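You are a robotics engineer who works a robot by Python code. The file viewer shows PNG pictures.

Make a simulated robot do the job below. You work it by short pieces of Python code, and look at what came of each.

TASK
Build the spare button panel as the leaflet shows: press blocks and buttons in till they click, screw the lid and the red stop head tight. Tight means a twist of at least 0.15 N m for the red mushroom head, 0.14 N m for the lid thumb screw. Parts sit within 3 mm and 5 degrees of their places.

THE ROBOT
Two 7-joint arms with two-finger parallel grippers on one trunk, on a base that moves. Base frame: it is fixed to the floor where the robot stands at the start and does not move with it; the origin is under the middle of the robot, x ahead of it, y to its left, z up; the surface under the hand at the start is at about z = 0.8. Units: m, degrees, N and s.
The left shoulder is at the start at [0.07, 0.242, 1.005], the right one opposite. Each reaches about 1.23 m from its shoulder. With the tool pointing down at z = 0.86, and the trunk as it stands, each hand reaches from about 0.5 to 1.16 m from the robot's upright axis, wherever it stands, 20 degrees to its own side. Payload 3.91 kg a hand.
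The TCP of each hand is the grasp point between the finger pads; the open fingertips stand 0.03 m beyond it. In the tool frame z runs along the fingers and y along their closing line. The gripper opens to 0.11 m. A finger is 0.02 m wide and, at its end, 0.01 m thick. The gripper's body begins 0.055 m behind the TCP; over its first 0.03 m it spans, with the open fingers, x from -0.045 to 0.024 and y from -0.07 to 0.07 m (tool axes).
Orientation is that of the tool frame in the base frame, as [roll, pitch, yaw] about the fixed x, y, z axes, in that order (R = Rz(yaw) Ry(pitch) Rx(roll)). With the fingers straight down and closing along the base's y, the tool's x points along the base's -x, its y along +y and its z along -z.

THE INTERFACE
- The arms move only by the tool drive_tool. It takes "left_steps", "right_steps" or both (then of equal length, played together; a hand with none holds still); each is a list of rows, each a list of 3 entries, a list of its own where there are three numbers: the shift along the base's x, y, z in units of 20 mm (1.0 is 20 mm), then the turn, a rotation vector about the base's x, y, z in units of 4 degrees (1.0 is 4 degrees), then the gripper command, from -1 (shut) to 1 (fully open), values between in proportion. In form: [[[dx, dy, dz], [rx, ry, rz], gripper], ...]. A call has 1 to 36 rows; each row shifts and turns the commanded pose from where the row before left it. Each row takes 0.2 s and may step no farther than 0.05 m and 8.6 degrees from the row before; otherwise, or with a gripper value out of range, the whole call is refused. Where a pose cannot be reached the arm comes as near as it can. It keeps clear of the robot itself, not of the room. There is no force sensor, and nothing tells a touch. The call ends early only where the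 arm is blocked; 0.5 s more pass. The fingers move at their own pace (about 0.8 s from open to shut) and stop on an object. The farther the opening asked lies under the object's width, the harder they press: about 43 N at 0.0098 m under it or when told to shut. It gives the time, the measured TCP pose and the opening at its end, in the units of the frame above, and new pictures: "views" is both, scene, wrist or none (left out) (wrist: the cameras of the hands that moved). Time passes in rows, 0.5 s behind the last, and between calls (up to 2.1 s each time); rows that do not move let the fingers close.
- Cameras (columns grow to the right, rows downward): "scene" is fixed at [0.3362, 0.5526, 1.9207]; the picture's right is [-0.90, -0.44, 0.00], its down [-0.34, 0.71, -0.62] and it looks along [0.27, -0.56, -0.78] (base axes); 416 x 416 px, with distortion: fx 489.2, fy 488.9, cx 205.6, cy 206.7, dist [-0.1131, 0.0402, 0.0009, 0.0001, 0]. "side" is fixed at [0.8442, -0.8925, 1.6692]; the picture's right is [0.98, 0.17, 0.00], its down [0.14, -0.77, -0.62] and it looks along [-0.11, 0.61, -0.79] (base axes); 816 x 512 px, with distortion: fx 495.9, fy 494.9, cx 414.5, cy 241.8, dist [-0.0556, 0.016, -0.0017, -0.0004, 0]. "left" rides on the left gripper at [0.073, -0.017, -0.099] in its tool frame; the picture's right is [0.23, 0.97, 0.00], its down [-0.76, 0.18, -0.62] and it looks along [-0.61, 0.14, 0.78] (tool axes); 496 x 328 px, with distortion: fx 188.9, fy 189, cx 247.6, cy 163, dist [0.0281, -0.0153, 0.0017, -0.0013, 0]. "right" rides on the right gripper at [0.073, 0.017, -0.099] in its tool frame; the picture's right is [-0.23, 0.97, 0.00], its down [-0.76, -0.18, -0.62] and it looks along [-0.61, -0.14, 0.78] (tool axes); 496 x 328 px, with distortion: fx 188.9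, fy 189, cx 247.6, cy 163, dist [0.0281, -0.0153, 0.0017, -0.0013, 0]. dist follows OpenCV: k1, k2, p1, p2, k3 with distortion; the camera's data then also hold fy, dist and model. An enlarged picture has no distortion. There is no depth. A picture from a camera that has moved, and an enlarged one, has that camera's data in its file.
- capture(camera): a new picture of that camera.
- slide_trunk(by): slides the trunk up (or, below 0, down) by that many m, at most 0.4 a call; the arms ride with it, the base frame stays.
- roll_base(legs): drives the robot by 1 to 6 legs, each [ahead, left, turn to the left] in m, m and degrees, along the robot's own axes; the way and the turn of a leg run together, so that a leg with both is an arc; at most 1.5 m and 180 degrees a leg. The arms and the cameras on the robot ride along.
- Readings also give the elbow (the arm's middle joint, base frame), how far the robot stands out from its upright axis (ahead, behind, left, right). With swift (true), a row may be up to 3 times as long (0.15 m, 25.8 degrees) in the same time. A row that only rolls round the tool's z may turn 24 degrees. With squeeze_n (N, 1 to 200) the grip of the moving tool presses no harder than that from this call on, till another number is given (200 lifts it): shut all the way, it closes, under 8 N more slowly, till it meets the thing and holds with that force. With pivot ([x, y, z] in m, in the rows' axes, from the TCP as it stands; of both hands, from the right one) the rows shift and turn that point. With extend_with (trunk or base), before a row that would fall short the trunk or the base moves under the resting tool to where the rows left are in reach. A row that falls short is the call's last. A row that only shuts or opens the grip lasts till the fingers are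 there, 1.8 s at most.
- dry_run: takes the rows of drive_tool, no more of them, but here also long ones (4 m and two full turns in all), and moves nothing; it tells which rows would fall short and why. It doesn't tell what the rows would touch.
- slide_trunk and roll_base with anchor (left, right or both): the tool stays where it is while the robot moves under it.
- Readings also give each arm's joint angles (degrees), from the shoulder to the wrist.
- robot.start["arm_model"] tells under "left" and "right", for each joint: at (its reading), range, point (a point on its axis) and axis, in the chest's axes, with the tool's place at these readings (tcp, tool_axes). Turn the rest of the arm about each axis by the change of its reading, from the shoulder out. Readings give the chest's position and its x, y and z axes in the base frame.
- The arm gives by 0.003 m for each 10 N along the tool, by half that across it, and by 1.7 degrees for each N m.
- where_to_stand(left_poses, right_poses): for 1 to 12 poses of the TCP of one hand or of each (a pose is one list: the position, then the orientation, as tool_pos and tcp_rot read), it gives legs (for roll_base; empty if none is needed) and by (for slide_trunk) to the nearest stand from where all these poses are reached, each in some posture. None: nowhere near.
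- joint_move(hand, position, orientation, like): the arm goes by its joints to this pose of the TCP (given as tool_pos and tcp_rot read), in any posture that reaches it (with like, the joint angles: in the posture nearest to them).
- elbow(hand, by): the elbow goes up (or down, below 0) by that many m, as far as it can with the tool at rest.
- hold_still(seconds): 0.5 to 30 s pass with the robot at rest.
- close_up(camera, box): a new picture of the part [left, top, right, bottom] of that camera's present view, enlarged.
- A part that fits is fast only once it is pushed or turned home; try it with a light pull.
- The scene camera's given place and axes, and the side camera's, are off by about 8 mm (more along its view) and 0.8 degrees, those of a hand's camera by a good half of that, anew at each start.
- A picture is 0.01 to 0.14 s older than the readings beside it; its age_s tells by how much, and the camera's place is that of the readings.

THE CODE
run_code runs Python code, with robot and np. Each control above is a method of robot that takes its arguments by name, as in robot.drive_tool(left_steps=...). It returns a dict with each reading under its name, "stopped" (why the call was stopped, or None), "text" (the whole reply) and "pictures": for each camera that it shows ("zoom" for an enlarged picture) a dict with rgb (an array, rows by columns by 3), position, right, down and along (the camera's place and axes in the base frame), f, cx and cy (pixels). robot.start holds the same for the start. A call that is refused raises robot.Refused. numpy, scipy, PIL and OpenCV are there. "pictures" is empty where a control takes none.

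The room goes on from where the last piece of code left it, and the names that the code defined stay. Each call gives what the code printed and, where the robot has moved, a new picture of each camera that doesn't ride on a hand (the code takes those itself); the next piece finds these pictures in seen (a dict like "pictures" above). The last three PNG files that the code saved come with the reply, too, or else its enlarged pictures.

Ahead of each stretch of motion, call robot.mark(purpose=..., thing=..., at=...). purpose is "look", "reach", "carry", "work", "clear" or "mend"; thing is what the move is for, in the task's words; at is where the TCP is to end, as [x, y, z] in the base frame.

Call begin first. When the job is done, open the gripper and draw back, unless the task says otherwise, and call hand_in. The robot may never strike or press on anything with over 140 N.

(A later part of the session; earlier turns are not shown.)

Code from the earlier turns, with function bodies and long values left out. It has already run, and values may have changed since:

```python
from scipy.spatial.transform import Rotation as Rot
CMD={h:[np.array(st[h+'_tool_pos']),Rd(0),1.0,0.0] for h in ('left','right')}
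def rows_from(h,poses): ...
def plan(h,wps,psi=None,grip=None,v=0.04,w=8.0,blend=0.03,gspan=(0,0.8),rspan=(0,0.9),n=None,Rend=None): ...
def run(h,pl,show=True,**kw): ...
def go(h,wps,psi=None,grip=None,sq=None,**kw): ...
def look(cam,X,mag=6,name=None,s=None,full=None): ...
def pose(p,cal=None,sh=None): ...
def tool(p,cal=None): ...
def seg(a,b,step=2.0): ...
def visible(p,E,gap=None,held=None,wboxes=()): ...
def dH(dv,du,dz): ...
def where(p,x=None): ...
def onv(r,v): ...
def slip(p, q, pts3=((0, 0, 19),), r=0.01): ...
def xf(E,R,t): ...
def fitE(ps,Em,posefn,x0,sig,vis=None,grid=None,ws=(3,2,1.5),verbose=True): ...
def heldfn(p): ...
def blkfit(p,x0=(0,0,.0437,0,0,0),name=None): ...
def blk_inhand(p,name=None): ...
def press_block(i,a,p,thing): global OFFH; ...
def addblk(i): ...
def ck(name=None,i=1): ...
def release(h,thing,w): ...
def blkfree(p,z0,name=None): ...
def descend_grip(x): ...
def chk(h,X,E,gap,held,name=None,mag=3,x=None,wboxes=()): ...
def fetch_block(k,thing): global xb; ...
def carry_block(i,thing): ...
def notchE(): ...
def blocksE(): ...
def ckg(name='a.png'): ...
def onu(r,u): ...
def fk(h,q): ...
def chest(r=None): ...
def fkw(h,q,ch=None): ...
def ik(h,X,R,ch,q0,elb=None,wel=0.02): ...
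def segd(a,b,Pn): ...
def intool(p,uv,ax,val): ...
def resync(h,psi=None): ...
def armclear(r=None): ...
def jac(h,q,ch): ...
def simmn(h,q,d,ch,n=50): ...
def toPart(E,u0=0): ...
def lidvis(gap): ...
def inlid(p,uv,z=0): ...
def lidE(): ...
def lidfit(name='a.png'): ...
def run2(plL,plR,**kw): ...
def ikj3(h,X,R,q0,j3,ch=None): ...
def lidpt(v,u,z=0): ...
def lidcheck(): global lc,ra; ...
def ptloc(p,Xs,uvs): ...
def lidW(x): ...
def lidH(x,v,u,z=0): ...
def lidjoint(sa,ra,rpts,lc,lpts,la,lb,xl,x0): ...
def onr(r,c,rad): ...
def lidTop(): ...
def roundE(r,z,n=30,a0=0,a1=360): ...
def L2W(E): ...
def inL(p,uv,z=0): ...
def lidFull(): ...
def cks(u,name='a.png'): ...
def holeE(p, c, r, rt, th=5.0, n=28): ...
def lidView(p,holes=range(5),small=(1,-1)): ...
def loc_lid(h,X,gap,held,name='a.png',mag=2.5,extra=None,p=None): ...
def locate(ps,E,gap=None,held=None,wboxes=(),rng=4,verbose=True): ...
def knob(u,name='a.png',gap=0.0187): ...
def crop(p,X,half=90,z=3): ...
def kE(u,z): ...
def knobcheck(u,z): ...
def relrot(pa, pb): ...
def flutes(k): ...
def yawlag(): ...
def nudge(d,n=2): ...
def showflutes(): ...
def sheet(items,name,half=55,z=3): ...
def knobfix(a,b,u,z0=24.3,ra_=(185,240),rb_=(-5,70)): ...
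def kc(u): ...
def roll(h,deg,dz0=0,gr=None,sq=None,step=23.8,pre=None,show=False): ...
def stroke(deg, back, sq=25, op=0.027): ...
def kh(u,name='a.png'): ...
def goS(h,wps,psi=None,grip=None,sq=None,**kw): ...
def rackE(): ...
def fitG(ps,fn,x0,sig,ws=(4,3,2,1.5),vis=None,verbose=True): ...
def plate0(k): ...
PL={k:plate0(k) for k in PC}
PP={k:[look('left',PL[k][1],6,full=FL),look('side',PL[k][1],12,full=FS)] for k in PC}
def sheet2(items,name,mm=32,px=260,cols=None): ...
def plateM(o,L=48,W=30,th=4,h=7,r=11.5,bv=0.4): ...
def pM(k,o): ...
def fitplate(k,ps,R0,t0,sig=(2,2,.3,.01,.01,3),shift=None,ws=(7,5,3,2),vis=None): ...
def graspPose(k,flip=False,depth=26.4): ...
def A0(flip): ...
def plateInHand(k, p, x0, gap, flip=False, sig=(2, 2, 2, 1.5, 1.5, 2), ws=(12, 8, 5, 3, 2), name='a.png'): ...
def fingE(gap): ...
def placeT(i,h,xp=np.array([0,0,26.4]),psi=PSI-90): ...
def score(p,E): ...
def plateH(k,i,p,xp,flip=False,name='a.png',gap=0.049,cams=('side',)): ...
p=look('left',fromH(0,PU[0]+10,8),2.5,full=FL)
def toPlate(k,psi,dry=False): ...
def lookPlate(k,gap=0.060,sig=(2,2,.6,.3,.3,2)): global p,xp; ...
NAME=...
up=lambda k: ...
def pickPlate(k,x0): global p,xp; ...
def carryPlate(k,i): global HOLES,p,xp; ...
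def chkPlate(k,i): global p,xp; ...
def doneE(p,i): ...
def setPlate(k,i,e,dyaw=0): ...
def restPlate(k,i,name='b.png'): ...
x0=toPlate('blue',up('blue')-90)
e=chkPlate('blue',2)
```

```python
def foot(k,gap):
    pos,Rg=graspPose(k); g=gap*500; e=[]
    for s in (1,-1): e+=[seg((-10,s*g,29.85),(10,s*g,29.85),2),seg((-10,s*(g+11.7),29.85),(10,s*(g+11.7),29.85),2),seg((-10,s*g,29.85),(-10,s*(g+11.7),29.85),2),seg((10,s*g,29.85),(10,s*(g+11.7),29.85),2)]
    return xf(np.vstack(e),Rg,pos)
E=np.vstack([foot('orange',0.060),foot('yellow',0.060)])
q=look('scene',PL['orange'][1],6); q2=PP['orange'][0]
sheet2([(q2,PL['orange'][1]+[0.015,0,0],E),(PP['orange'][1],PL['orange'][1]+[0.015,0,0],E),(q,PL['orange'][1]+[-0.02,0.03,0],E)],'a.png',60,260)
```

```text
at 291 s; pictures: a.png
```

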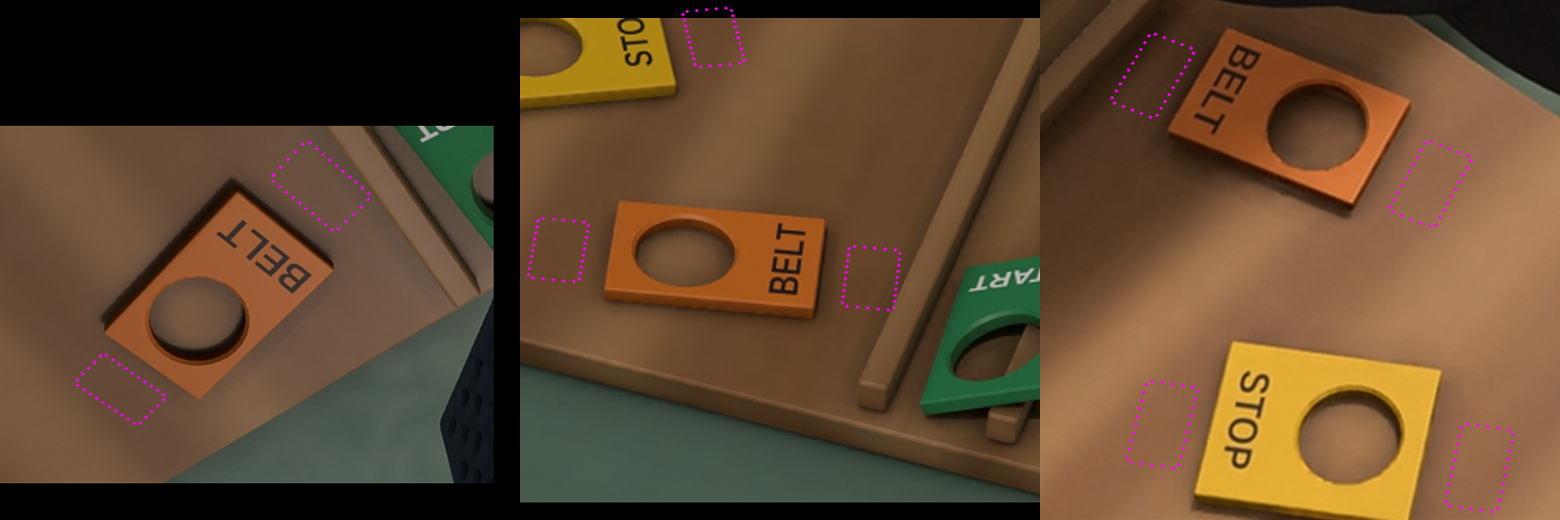

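```python
def toPlate(k,psi,gap=0.060):
    pos,Rg=graspPose(k); hov=pos+[0,0,0.016]; p0=CMD['left'][0]
    pl=plan('left',[np.r_[p0[:2],0.925],np.r_[hov[:2],0.915],hov],psi=psi,grip=gap,v=0.05,w=16,blend=[0.03,0.04],rspan=(0.14,0.88),gspan=(0.2,0.3))
    assert np.allclose(pl[0][-1][1],Rg,atol=0.01)
    t=robot.dry_run(left_steps=rows_from('left',pl[0]))['text']; print(t,len(pl[0])); assert 'every row' in t
    robot.mark(purpose='reach',thing=NAME[k],at=[float(a) for a in pos])
    r=run('left',pl,swift=True); print(r['left_joint angles'],r['left_elbow'])
    return lookPlate(k,gap)
release('left',NAME['blue'],0.060)
x0=toPlate('orange',up('orange')-90,0.055)
restPlate('blue',2)
```

```text
left t=292.0 pos=[ 0.6694 -0.291   0.8749] d(mm)=[ 1.1 -0.9  0.3] drot=[-0.12 -0.08  0.05] gap=0.0604 stop=None
every row is in reach 19
left t=296.6 pos=[0.7378 0.0391 0.8524] d(mm)=[ 1.5 -0.1 -1.7] drot=[-0.31  0.19  0.05] gap=0.0574 stop=None
[83.5, 57.3, -130.9, 125.2, 55.4, -55.8, -156.9] [0.8425, 0.4314, 1.3443]
  predicted [-0.59  1.91 41.66  0.12 -0.32  0.05]
  fit n=54/72 med=0.15px
  plate in tool [-0.37 -0.41 40.97  0.03 -0.43  0.29]
  fit n=59/72 med=0.16px
   blue [-0.48  0.01  0.    0.    0.    0.5   0.    0.    0.  ] t [ 0.6684 -0.2906  0.8492] up -9.3 n [ 0. -0.  1.]
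  rest off [-0.27 -0.08  0.  ]
at 297 s; pictures: scene, side, a.png, b.png
```

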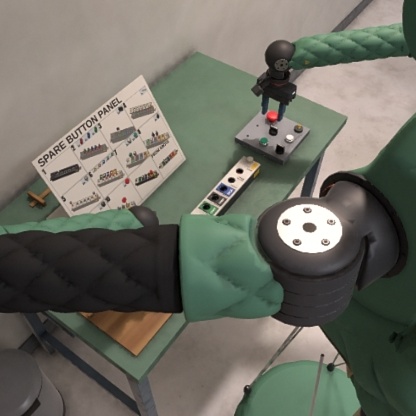

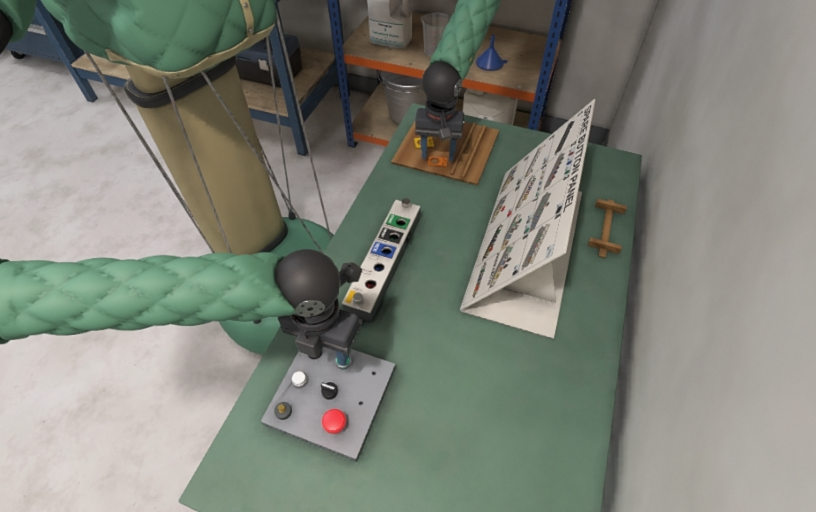

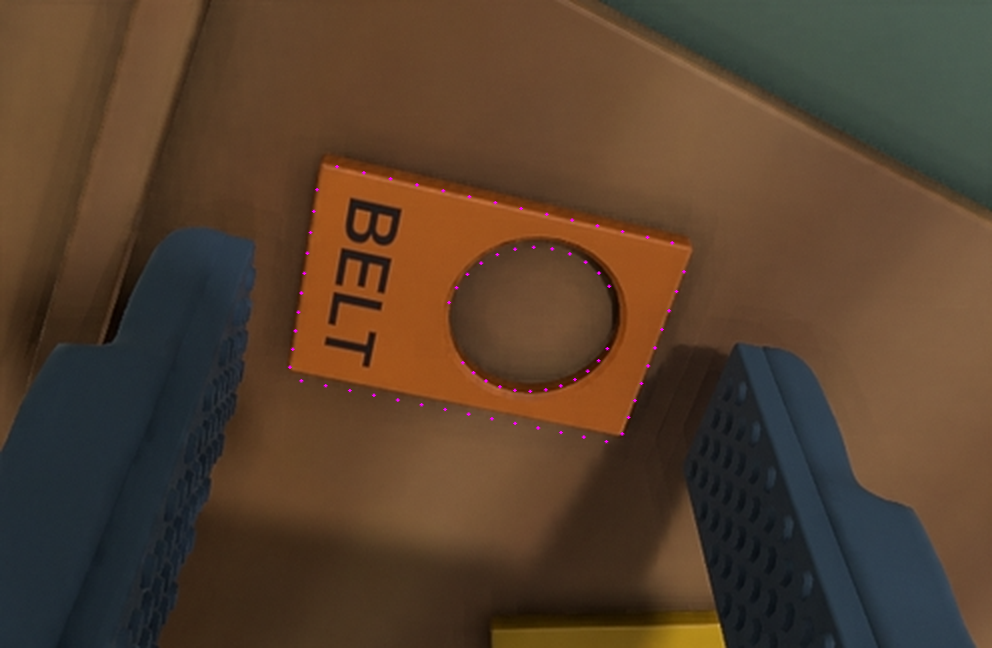

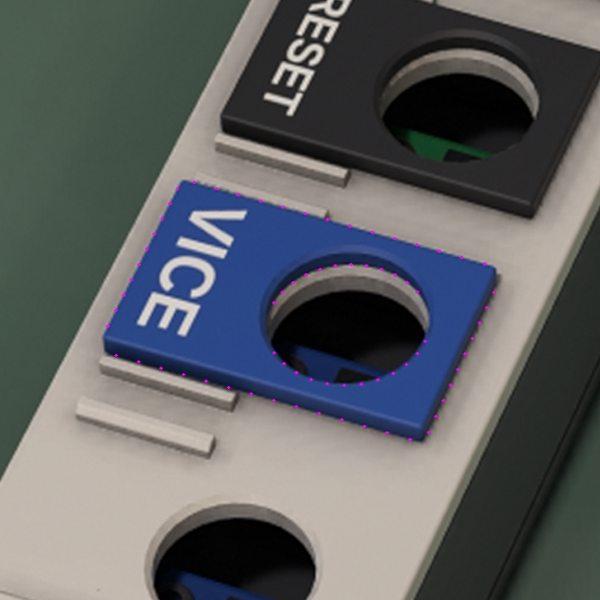

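```python
xp=plateInHand('orange',p,np.r_[1.3,-0.3,40.8,0.1,-0.3,0.3],0.0574,sig=(2,2,.6,.3,.3,2),ws=(3,2))
```

```text
fit n=70/72 med=0.16px
  plate in tool [ 1.   -0.41 40.97  0.1  -0.26  0.26]
at 297 s; pictures: a.png
```

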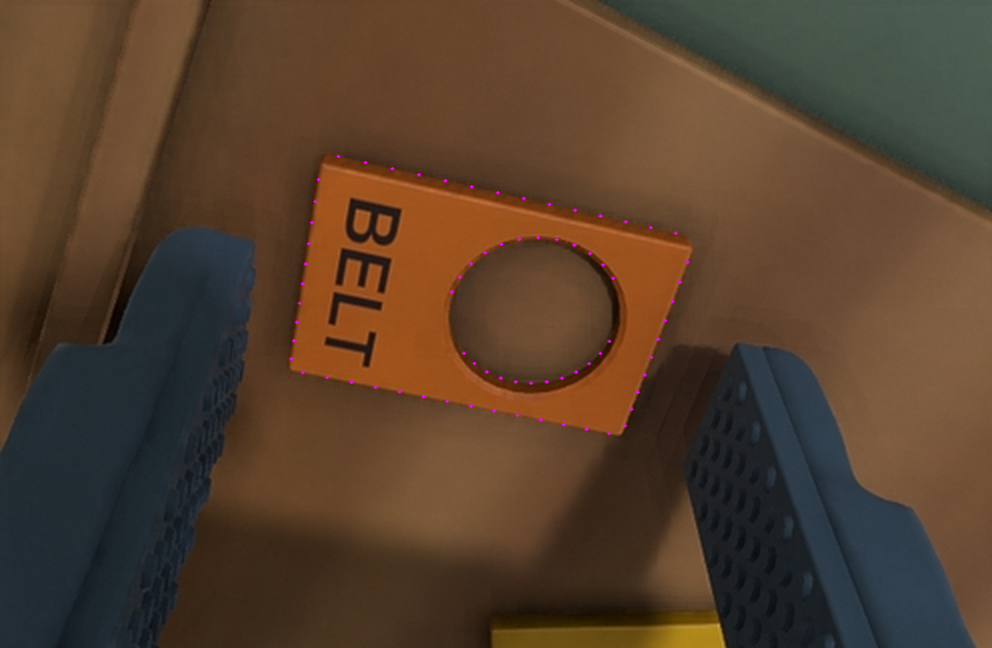

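```python
xp[1]+=0.7
pickPlate('orange',x0)
e=carryPlate('orange',3)
```

```text
left t=299.1 pos=[0.7366 0.0372 0.8383] d(mm)=[ 0.5 -1.5 -0.2] drot=[-0.1  -0.    0.05] gap=0.0562 stop=None
left t=300.1 pos=[0.7363 0.0371 0.8383] d(mm)=[ 0.2 -1.6 -0.2] drot=[ 0.   -0.1   0.15] gap=0.0474 stop=None
  fit n=46/62 med=0.38px
  plate in tool [-0.61  0.11 26.08  0.18 -0.14  0.12]
every row is in reach 22
left t=305.6 pos=[ 0.664  -0.3342  0.8809] d(mm)=[ 3.2 -2.3  0.3] drot=[ 0.2  -0.03  0.25] gap=0.0471 stop=None
[64.3, 22.8, -96.7, 104.1, 62.1, -80.4, 16.2]
  fit n=56/62 med=0.35px
  plate in tool [-0.65 -0.2  26.13  0.09  0.05  0.15]
  locate n=105/111 med=0.17px shift=[ 1.29 -1.17  1.1 ]
  hand cam: hole off [ 1.45 -1.29  4.73] yaw 0.51 tool-cmd [ 2.42 -0.71 -0.51]
  along ray -1.6
  fit n=85/122 med=0.27px
   orange [ 0.29 -0.02 -0.01  0.13 -0.53 -0.17  0.    0.    0.  ] t [ 0.6629 -0.3327  0.8553] up -9.5 n [-0.007 -0.006  1.   ]
  both: hole off [ 1.54 -0.47  6.15] yaw 0.34 tilt [-0.32 -0.39]
at 306 s; pictures: scene, side, b.png, c.png, a.png
```

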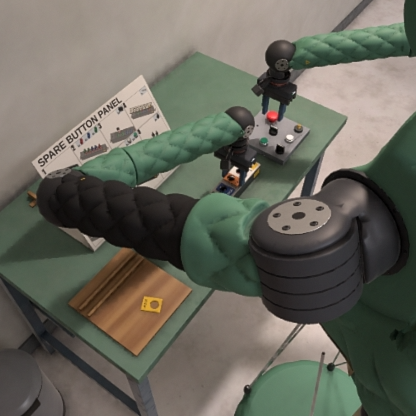

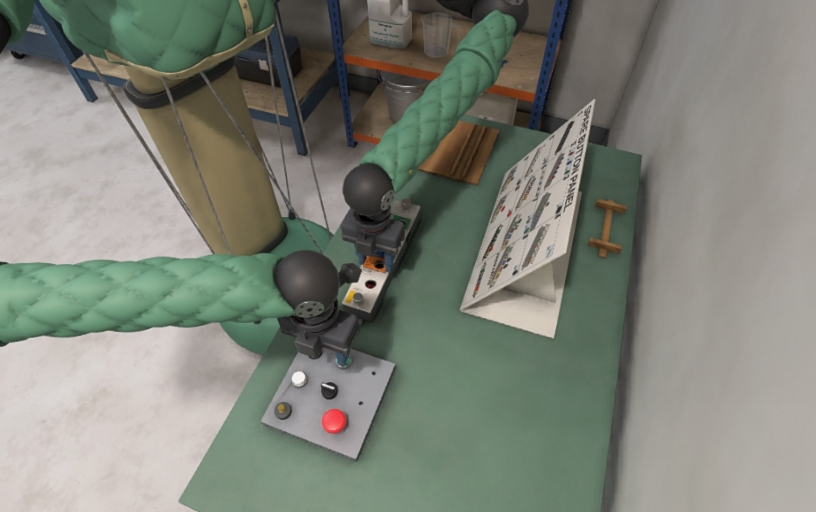

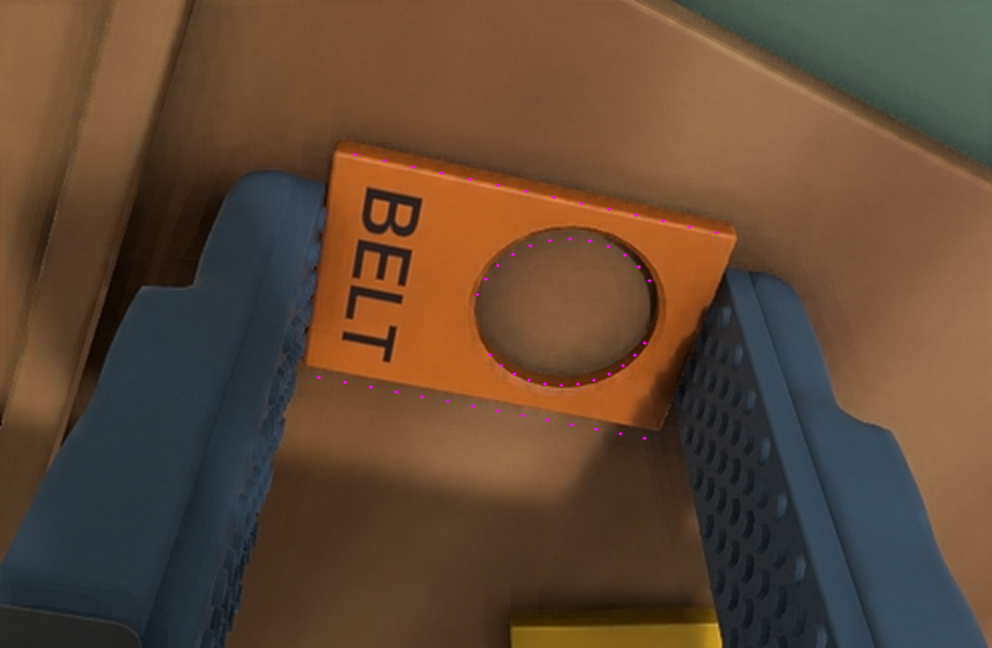

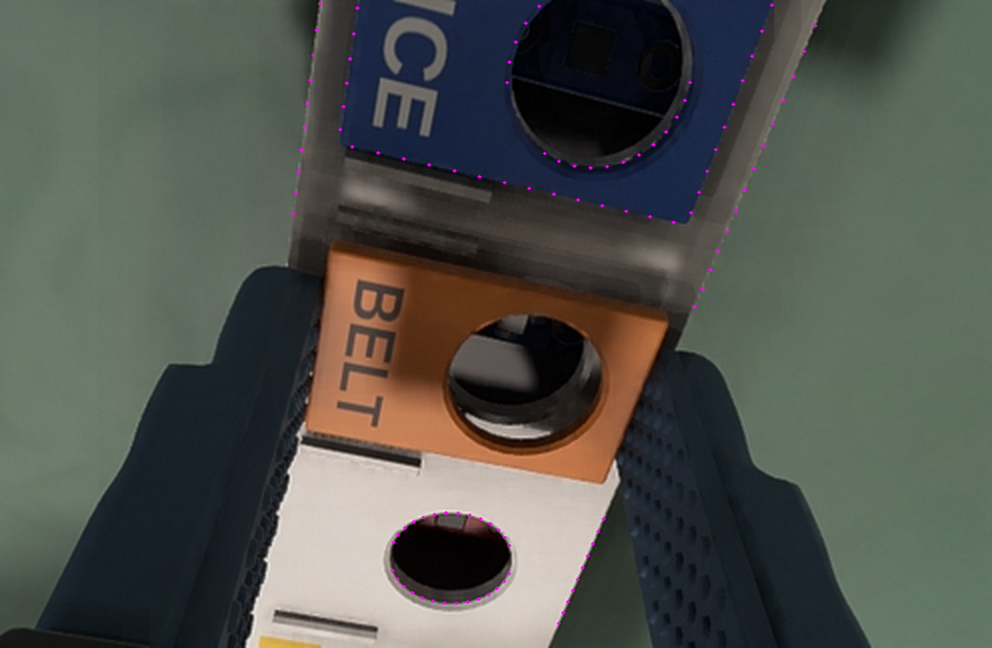

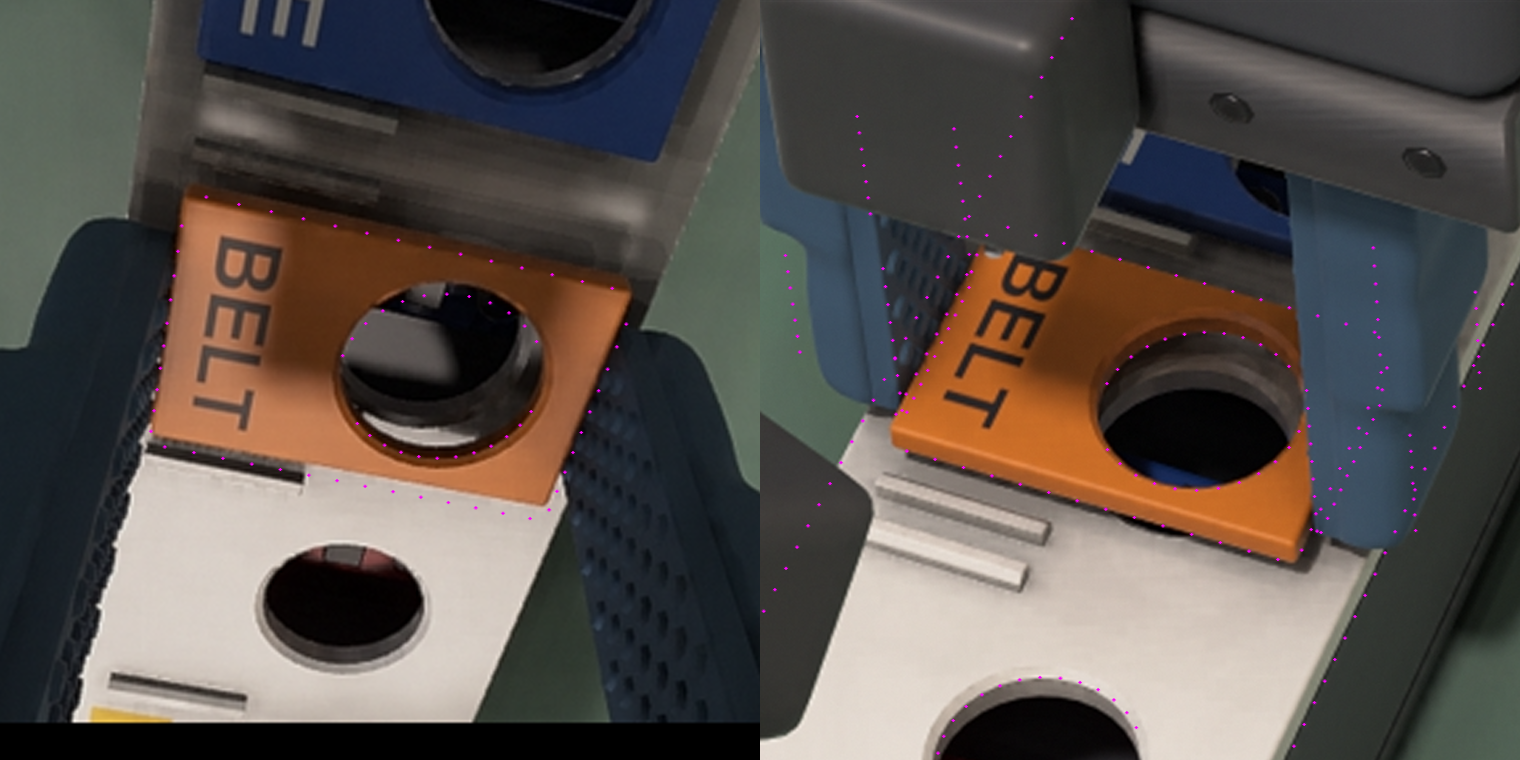

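```python
xp=np.r_[1.1,-0.1,26.2,0.2,0,0.2]
e=chkPlate('orange',3)
```

```text
fit n=61/63 med=0.25px
  plate in tool [ 0.9  -0.17 26.19  0.24 -0.18  0.17]
  locate n=107/112 med=0.20px shift=[ 1.32 -1.17  1.1 ]
  hand cam: hole off [1.49 0.26 4.65] yaw 0.49 tool-cmd [ 2.44 -0.7  -0.51]
  along ray -0.4
  fit n=105/122 med=0.32px
   orange [-0.23 -0.1  -0.14  0.34 -0.19  0.13  0.    0.    0.  ] t [ 0.6627 -0.3319  0.8541] up -9.2 n [ 0.002 -0.007  1.   ]
  both: hole off [1.23 0.34 4.87] yaw 0.62 tilt [ 0.17 -0.37]
at 306 s; pictures: c.png, a.png
```

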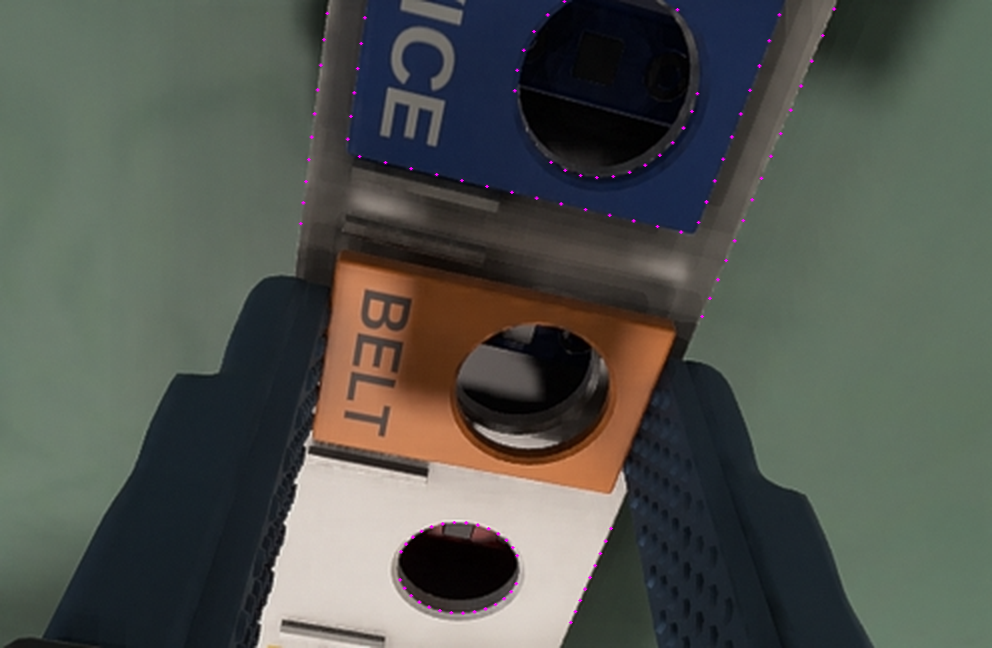

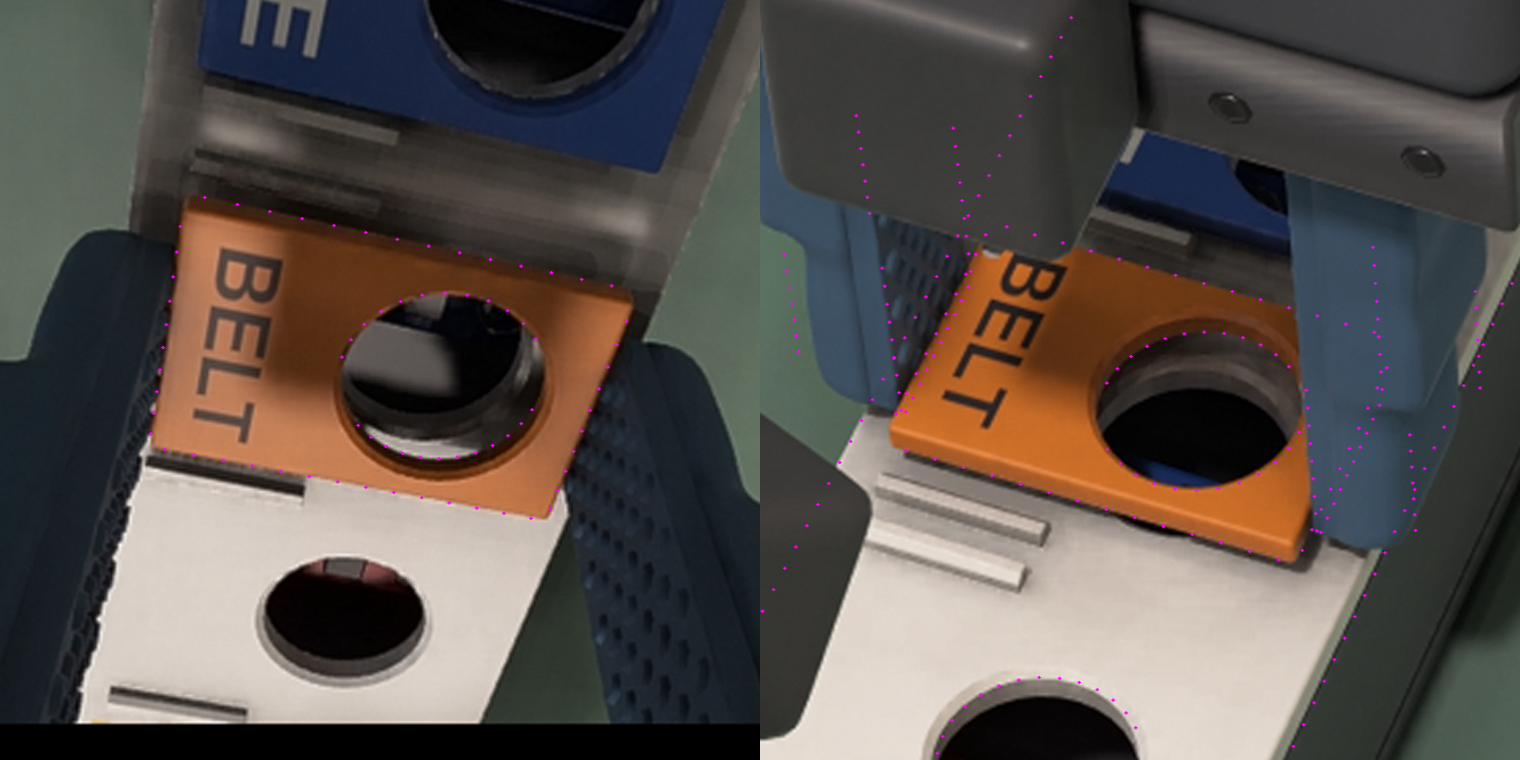

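```python
e=setPlate('orange',3,np.array([1.25,0.3,5.4]),-0.4)
```

```text
left t=306.6 pos=[ 0.6602 -0.3327  0.8757] d(mm)=[ 0.8 -0.7  0.8] drot=[ 0.2  -0.03  0.25] gap=0.0471 stop=None
  fit n=59/63 med=0.29px
  plate in tool [ 0.95 -0.16 26.19  0.21 -0.37  0.18]
  locate n=103/108 med=0.16px shift=[-0.57 -0.72 -0.33]
  hand cam: hole off [-1.07 -0.12 -0.38] yaw -0.01 tool-cmd [ 1.16 -0.8   0.13]
  along ray -0.6
  fit n=99/121 med=0.29px
   orange [-0.22 -0.13 -0.2   0.18 -0.08 -0.01  0.    0.    0.  ] t [ 0.6602 -0.3317  0.8492] up -9.9 n [ 0.002 -0.002  1.   ]
  both: hole off [-1.34  0.01 -0.05] yaw -0.02 tilt [ 0.12 -0.09]
at 307 s; pictures: scene, side, c.png, a.png
```

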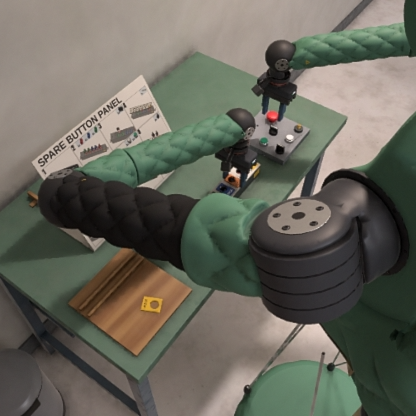

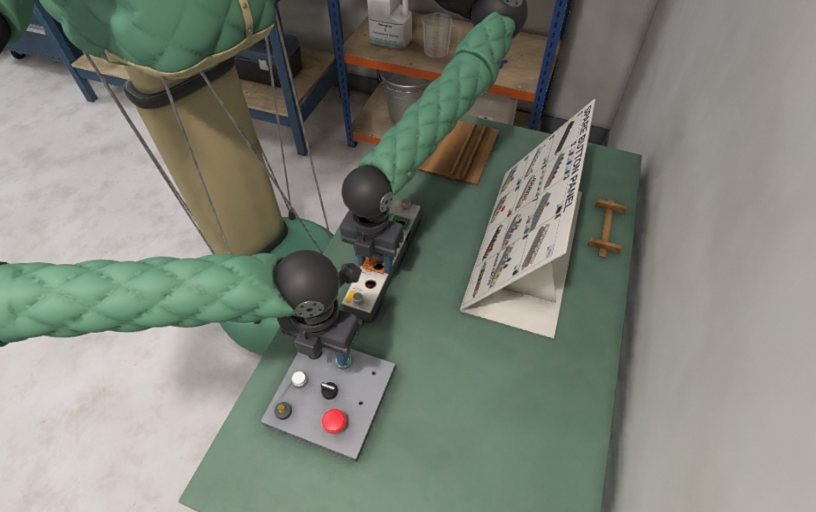

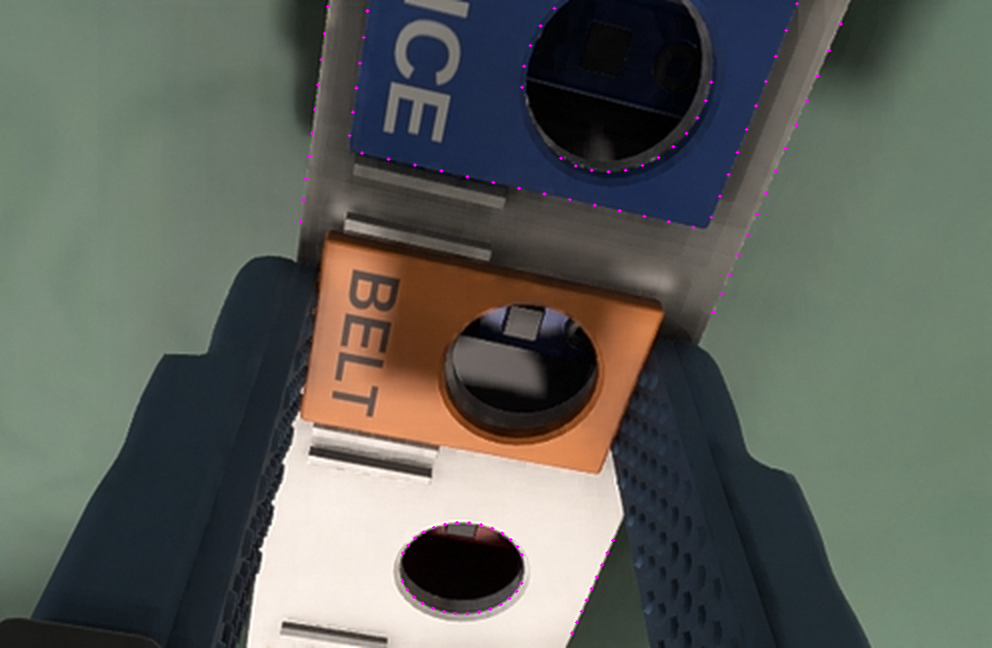

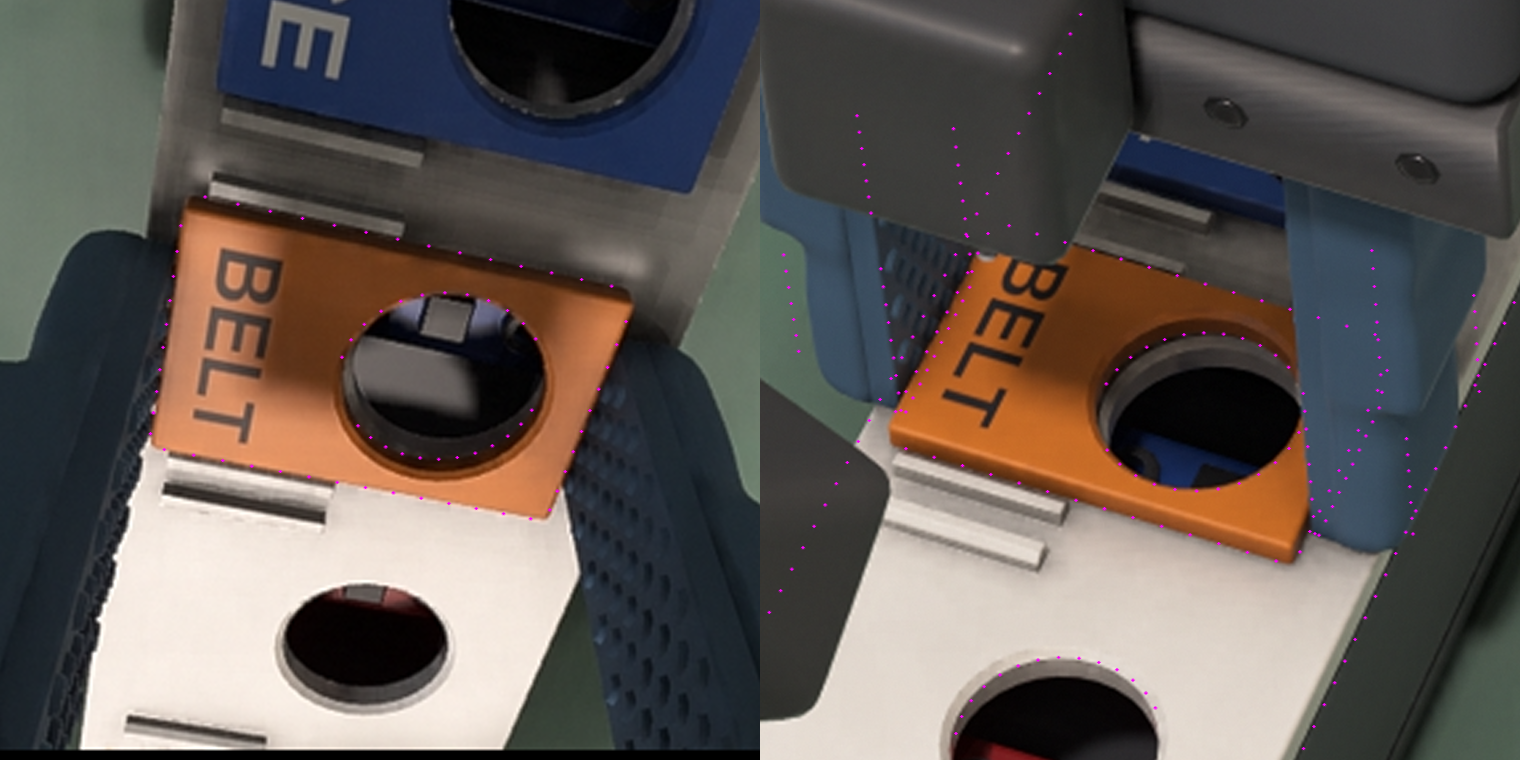

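```python
go('left',[CMD['left'][0]+dH(1.2,0,0.1)],n=2)
e=chkPlate('orange',3)
```

```text
left t=307.5 pos=[ 0.6623 -0.3326  0.876 ] d(mm)=[ 1.7 -0.4  1. ] drot=[ 0.2  -0.03  0.25] gap=0.0471 stop=None
  fit n=54/63 med=0.30px
  plate in tool [ 0.94 -0.14 26.21  0.26 -0.3   0.18]
  locate n=104/109 med=0.25px shift=[ 0.52  0.21 -1.7 ]
  hand cam: hole off [-0.08 -0.09 -0.27] yaw -0.04 tool-cmd [ 1.01 -0.68  0.19]
  along ray -0.4
  fit n=106/121 med=0.35px
   orange [-0.07 -0.05 -0.04  0.2   0.25 -0.1   0.    0.    0.  ] t [ 0.6613 -0.3318  0.8493] up -10.0 n [ 0.012 -0.003  1.   ]
  both: hole off [-0.18  0.04  0.  ] yaw -0.14 tilt [ 0.69 -0.03]
at 307 s; pictures: scene, side, c.png, a.png
```

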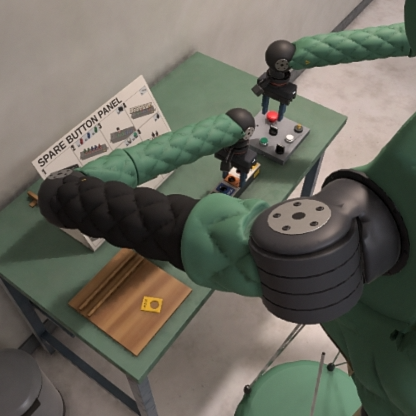

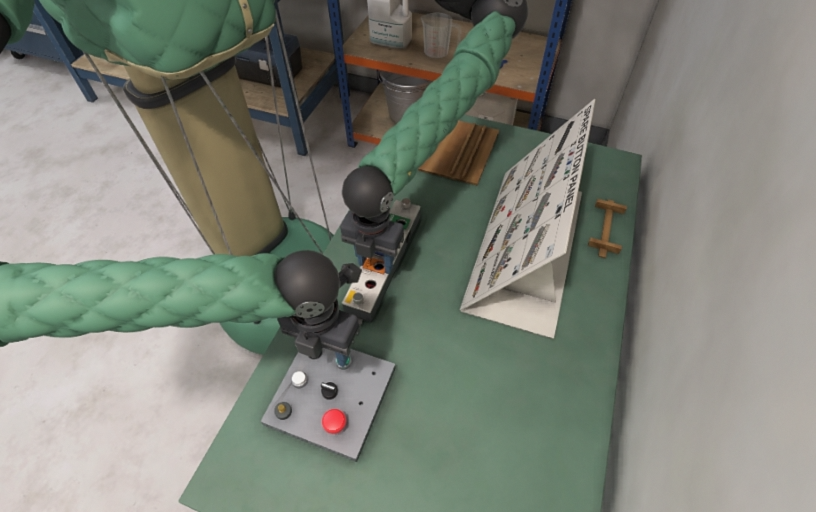

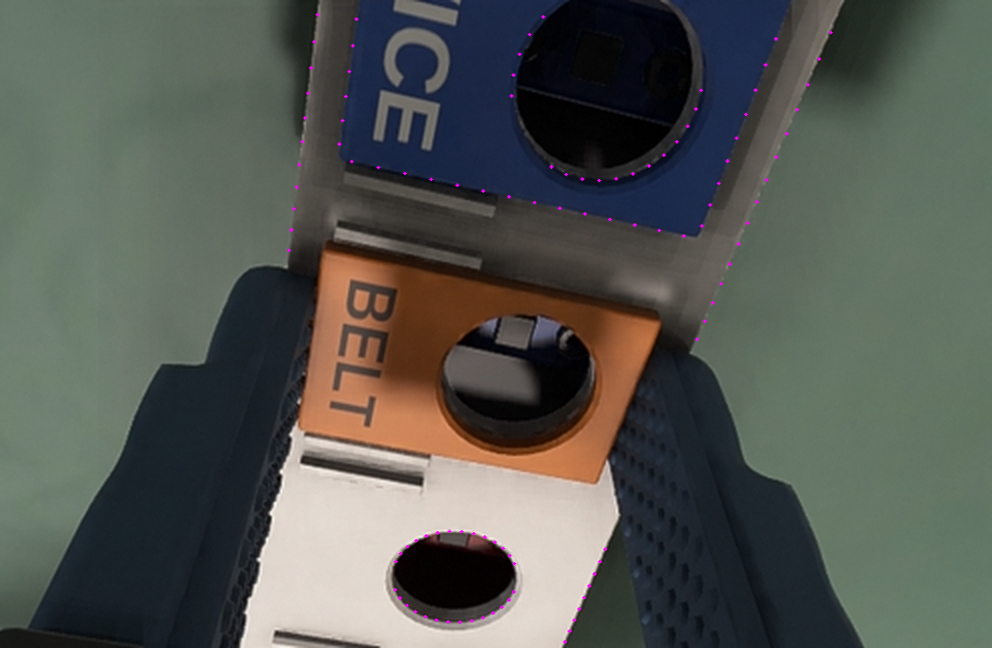

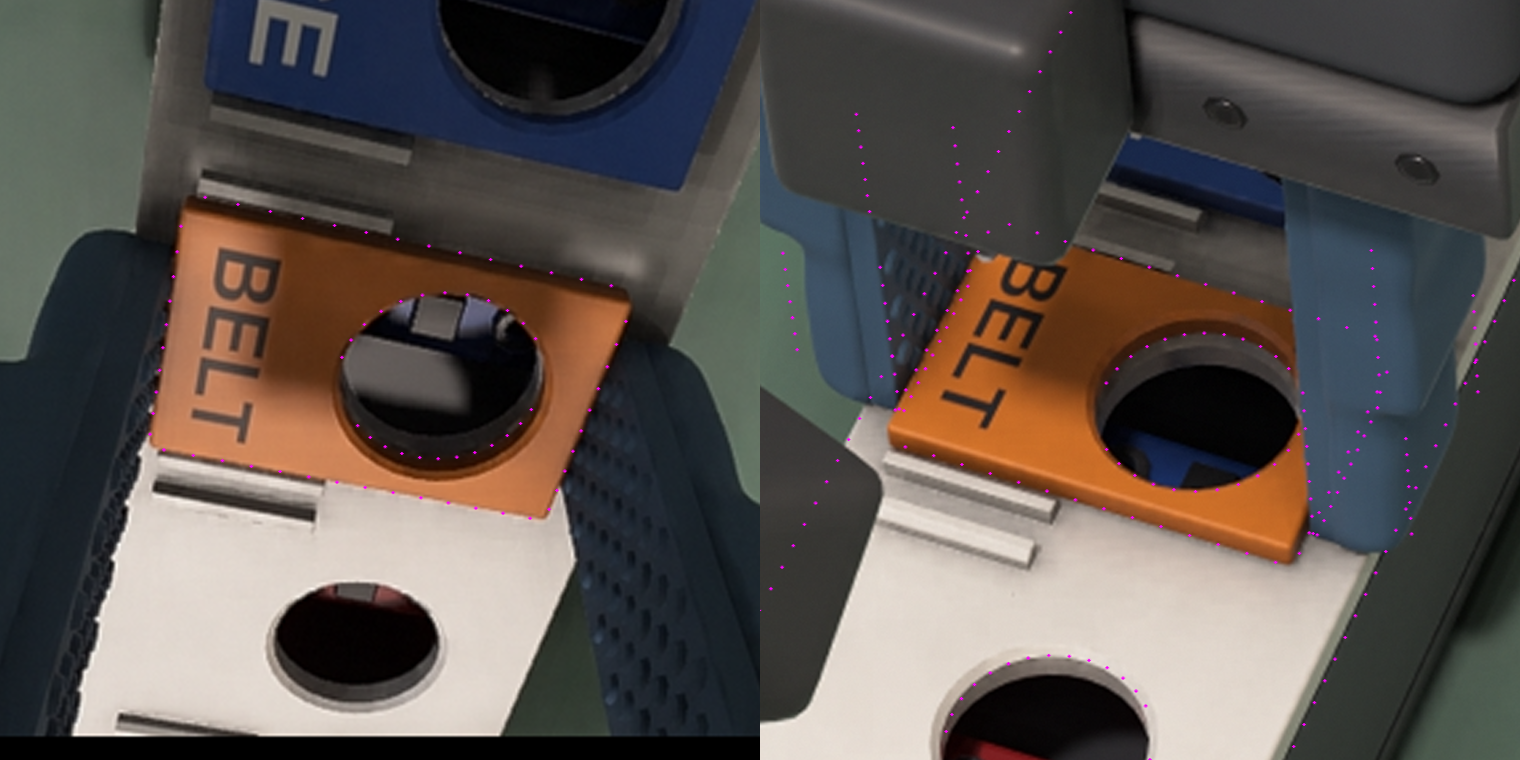

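```python
_pih=plateInHand
def plateInHand(k,p,x0,gap,flip=False,sig=(2,2,2,1.5,1.5,2),ws=(3,2,1.5),name='a.png'):
    tt,Rt=tool(p); x0=np.array(x0,float); o=A0(flip).T@(Rt.T@(pose(p)[1]-tt)*1000-x0[:3]); Em=pM(k,o)
    E=xf(Em,Rt@Rot.from_rotvec(np.radians(x0[3:])).as_matrix()@A0(flip),tt+Rt@x0[:3]/1000); E=E[visible(p,E,gap)]
    best=max((score(p,E+np.r_[Rt@[a,b,c]/1000,0,0,0]),a,b,c) for a in np.arange(-3,3.1,0.4) for b in (np.arange(-3,3.1,0.4) if gap>0.052 else [0]) for c in ([-1,0] if gap>0.052 else [0]))
    x0[:3]+=best[1:]
    return _pih(k,p,x0,gap,flip,sig,(3,2,1.5),name)
release('left',NAME['orange'],0.060)
x0=toPlate('yellow',up('yellow')-90,0.060)
restPlate('orange',3)
```

```text
left t=308.0 pos=[ 0.6631 -0.3331  0.8745] d(mm)=[ 2.5 -0.9 -0.5] drot=[ 0.2  -0.03  0.25] gap=0.0603 stop=None
every row is in reach 18
left t=312.6 pos=[0.6944 0.1058 0.8516] d(mm)=[ 3.8  0.  -2.4] drot=[-0.28  0.22  0.69] gap=0.0603 stop=None
[74.5, 67.0, -125.3, 130.9, 47.9, -59.3, -143.7] [0.7889, 0.5168, 1.3204]
  predicted [-1.14  3.02 40.77  0.22 -0.15  0.53]
  fit n=71/72 med=0.24px
  plate in tool [ 1.42  1.75 39.8   0.14 -0.01  0.64]
  fit n=61/72 med=0.20px
   orange [ 0.46 -0.04  0.    0.    0.    0.07  0.    0.    0.  ] t [ 0.6621 -0.332   0.8492] up -9.8 n [ 0. -0.  1.]
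  rest off [0.66 0.04 0.  ]
at 313 s; pictures: scene, side, a.png, b.png
```

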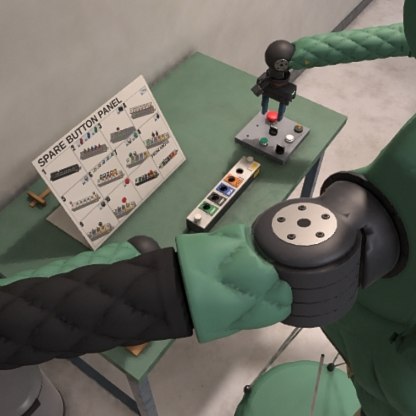

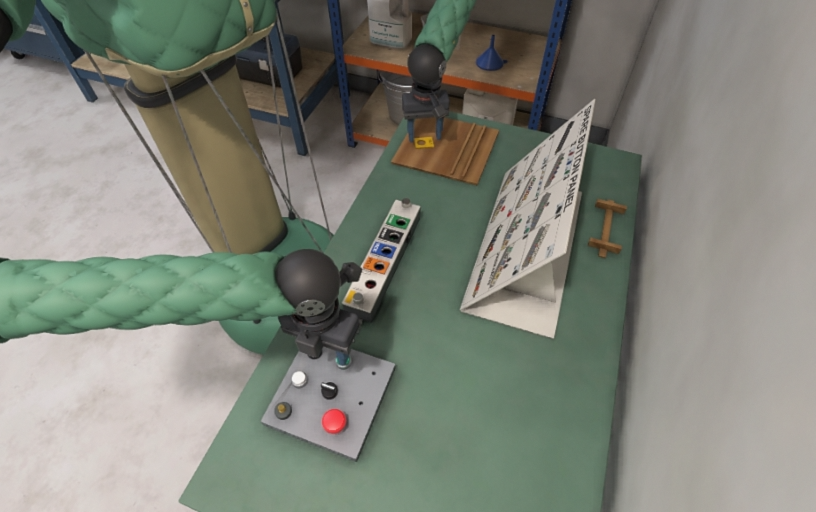

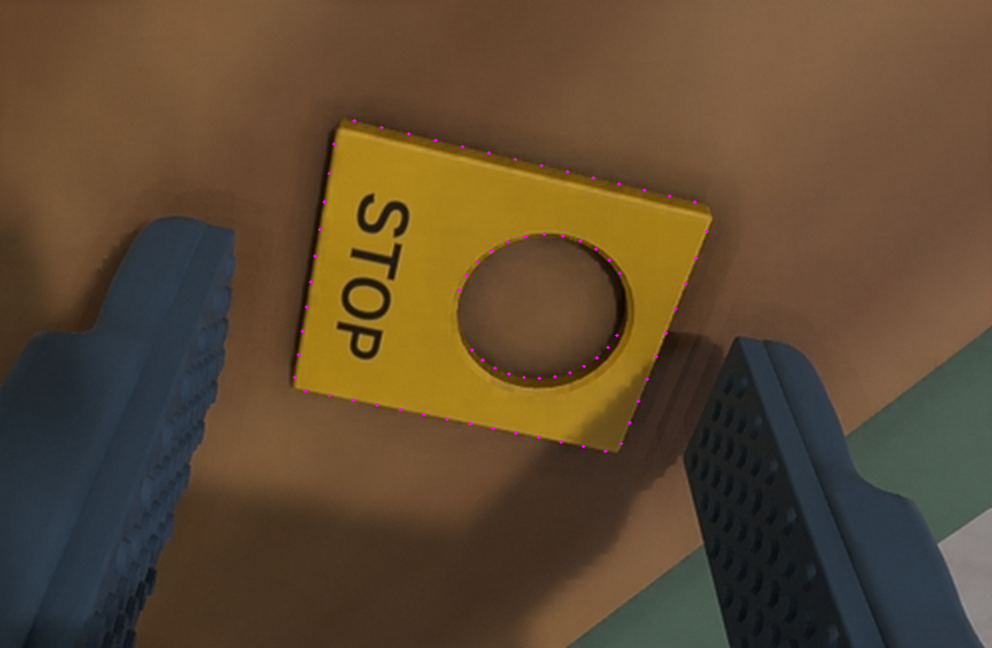

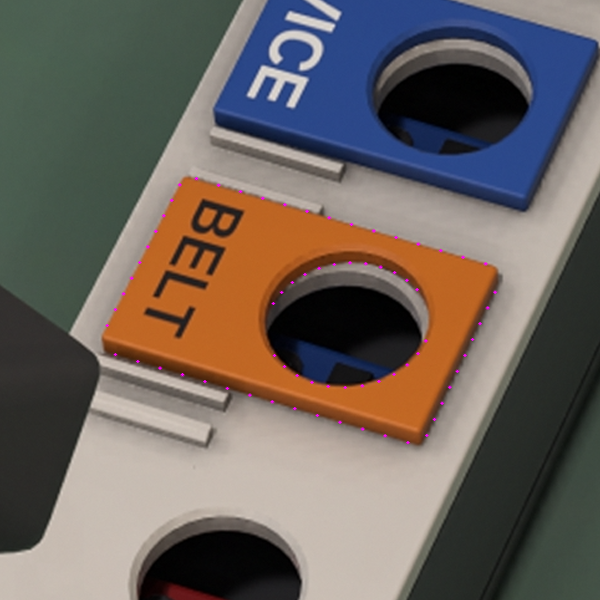

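```python
pickPlate('yellow',x0)
e=carryPlate('yellow',4)
```

```text
left t=314.0 pos=[0.6919 0.1044 0.8386] d(mm)=[ 2.6  0.  -0.9] drot=[-0.1  -0.03  0.19] gap=0.0602 stop=None
left t=315.4 pos=[0.6922 0.1041 0.8386] d(mm)=[ 2.9 -0.3 -0.9] drot=[ 0.   -0.    0.19] gap=0.0476 stop=None
  fit n=58/61 med=0.17px
  plate in tool [-0.18  0.03 26.35  0.24 -0.01  0.34]
every row is in reach 20
left t=320.5 pos=[ 0.6551 -0.3752  0.8791] d(mm)=[ 1.9  0.5 -1.5] drot=[-0.1   0.02  0.05] gap=0.0472 stop=None
[60.2, 18.7, -91.2, 99.8, 59.7, -84.3, 13.8]
  fit n=61/63 med=0.20px
  plate in tool [-0.09 -0.1  26.35  0.27  0.    0.33]
  locate n=123/128 med=0.43px shift=[-0.9  -0.59  0.54]
  hand cam: hole off [0.01 0.23 3.93] yaw -0.0 tool-cmd [ 0.73  0.87 -1.09]
  along ray -0.2
  fit n=98/124 med=0.22px
   yellow [-0.28 -0.09 -0.19 -0.11 -0.41  0.06  0.    0.    0.  ] t [ 0.6537 -0.375   0.8532] up -9.8 n [-0.002  0.003  1.   ]
  both: hole off [-0.28  0.2   3.97] yaw 0.05 tilt [-0.16  0.16]
at 320 s; pictures: scene, side, b.png, c.png, a.png
```

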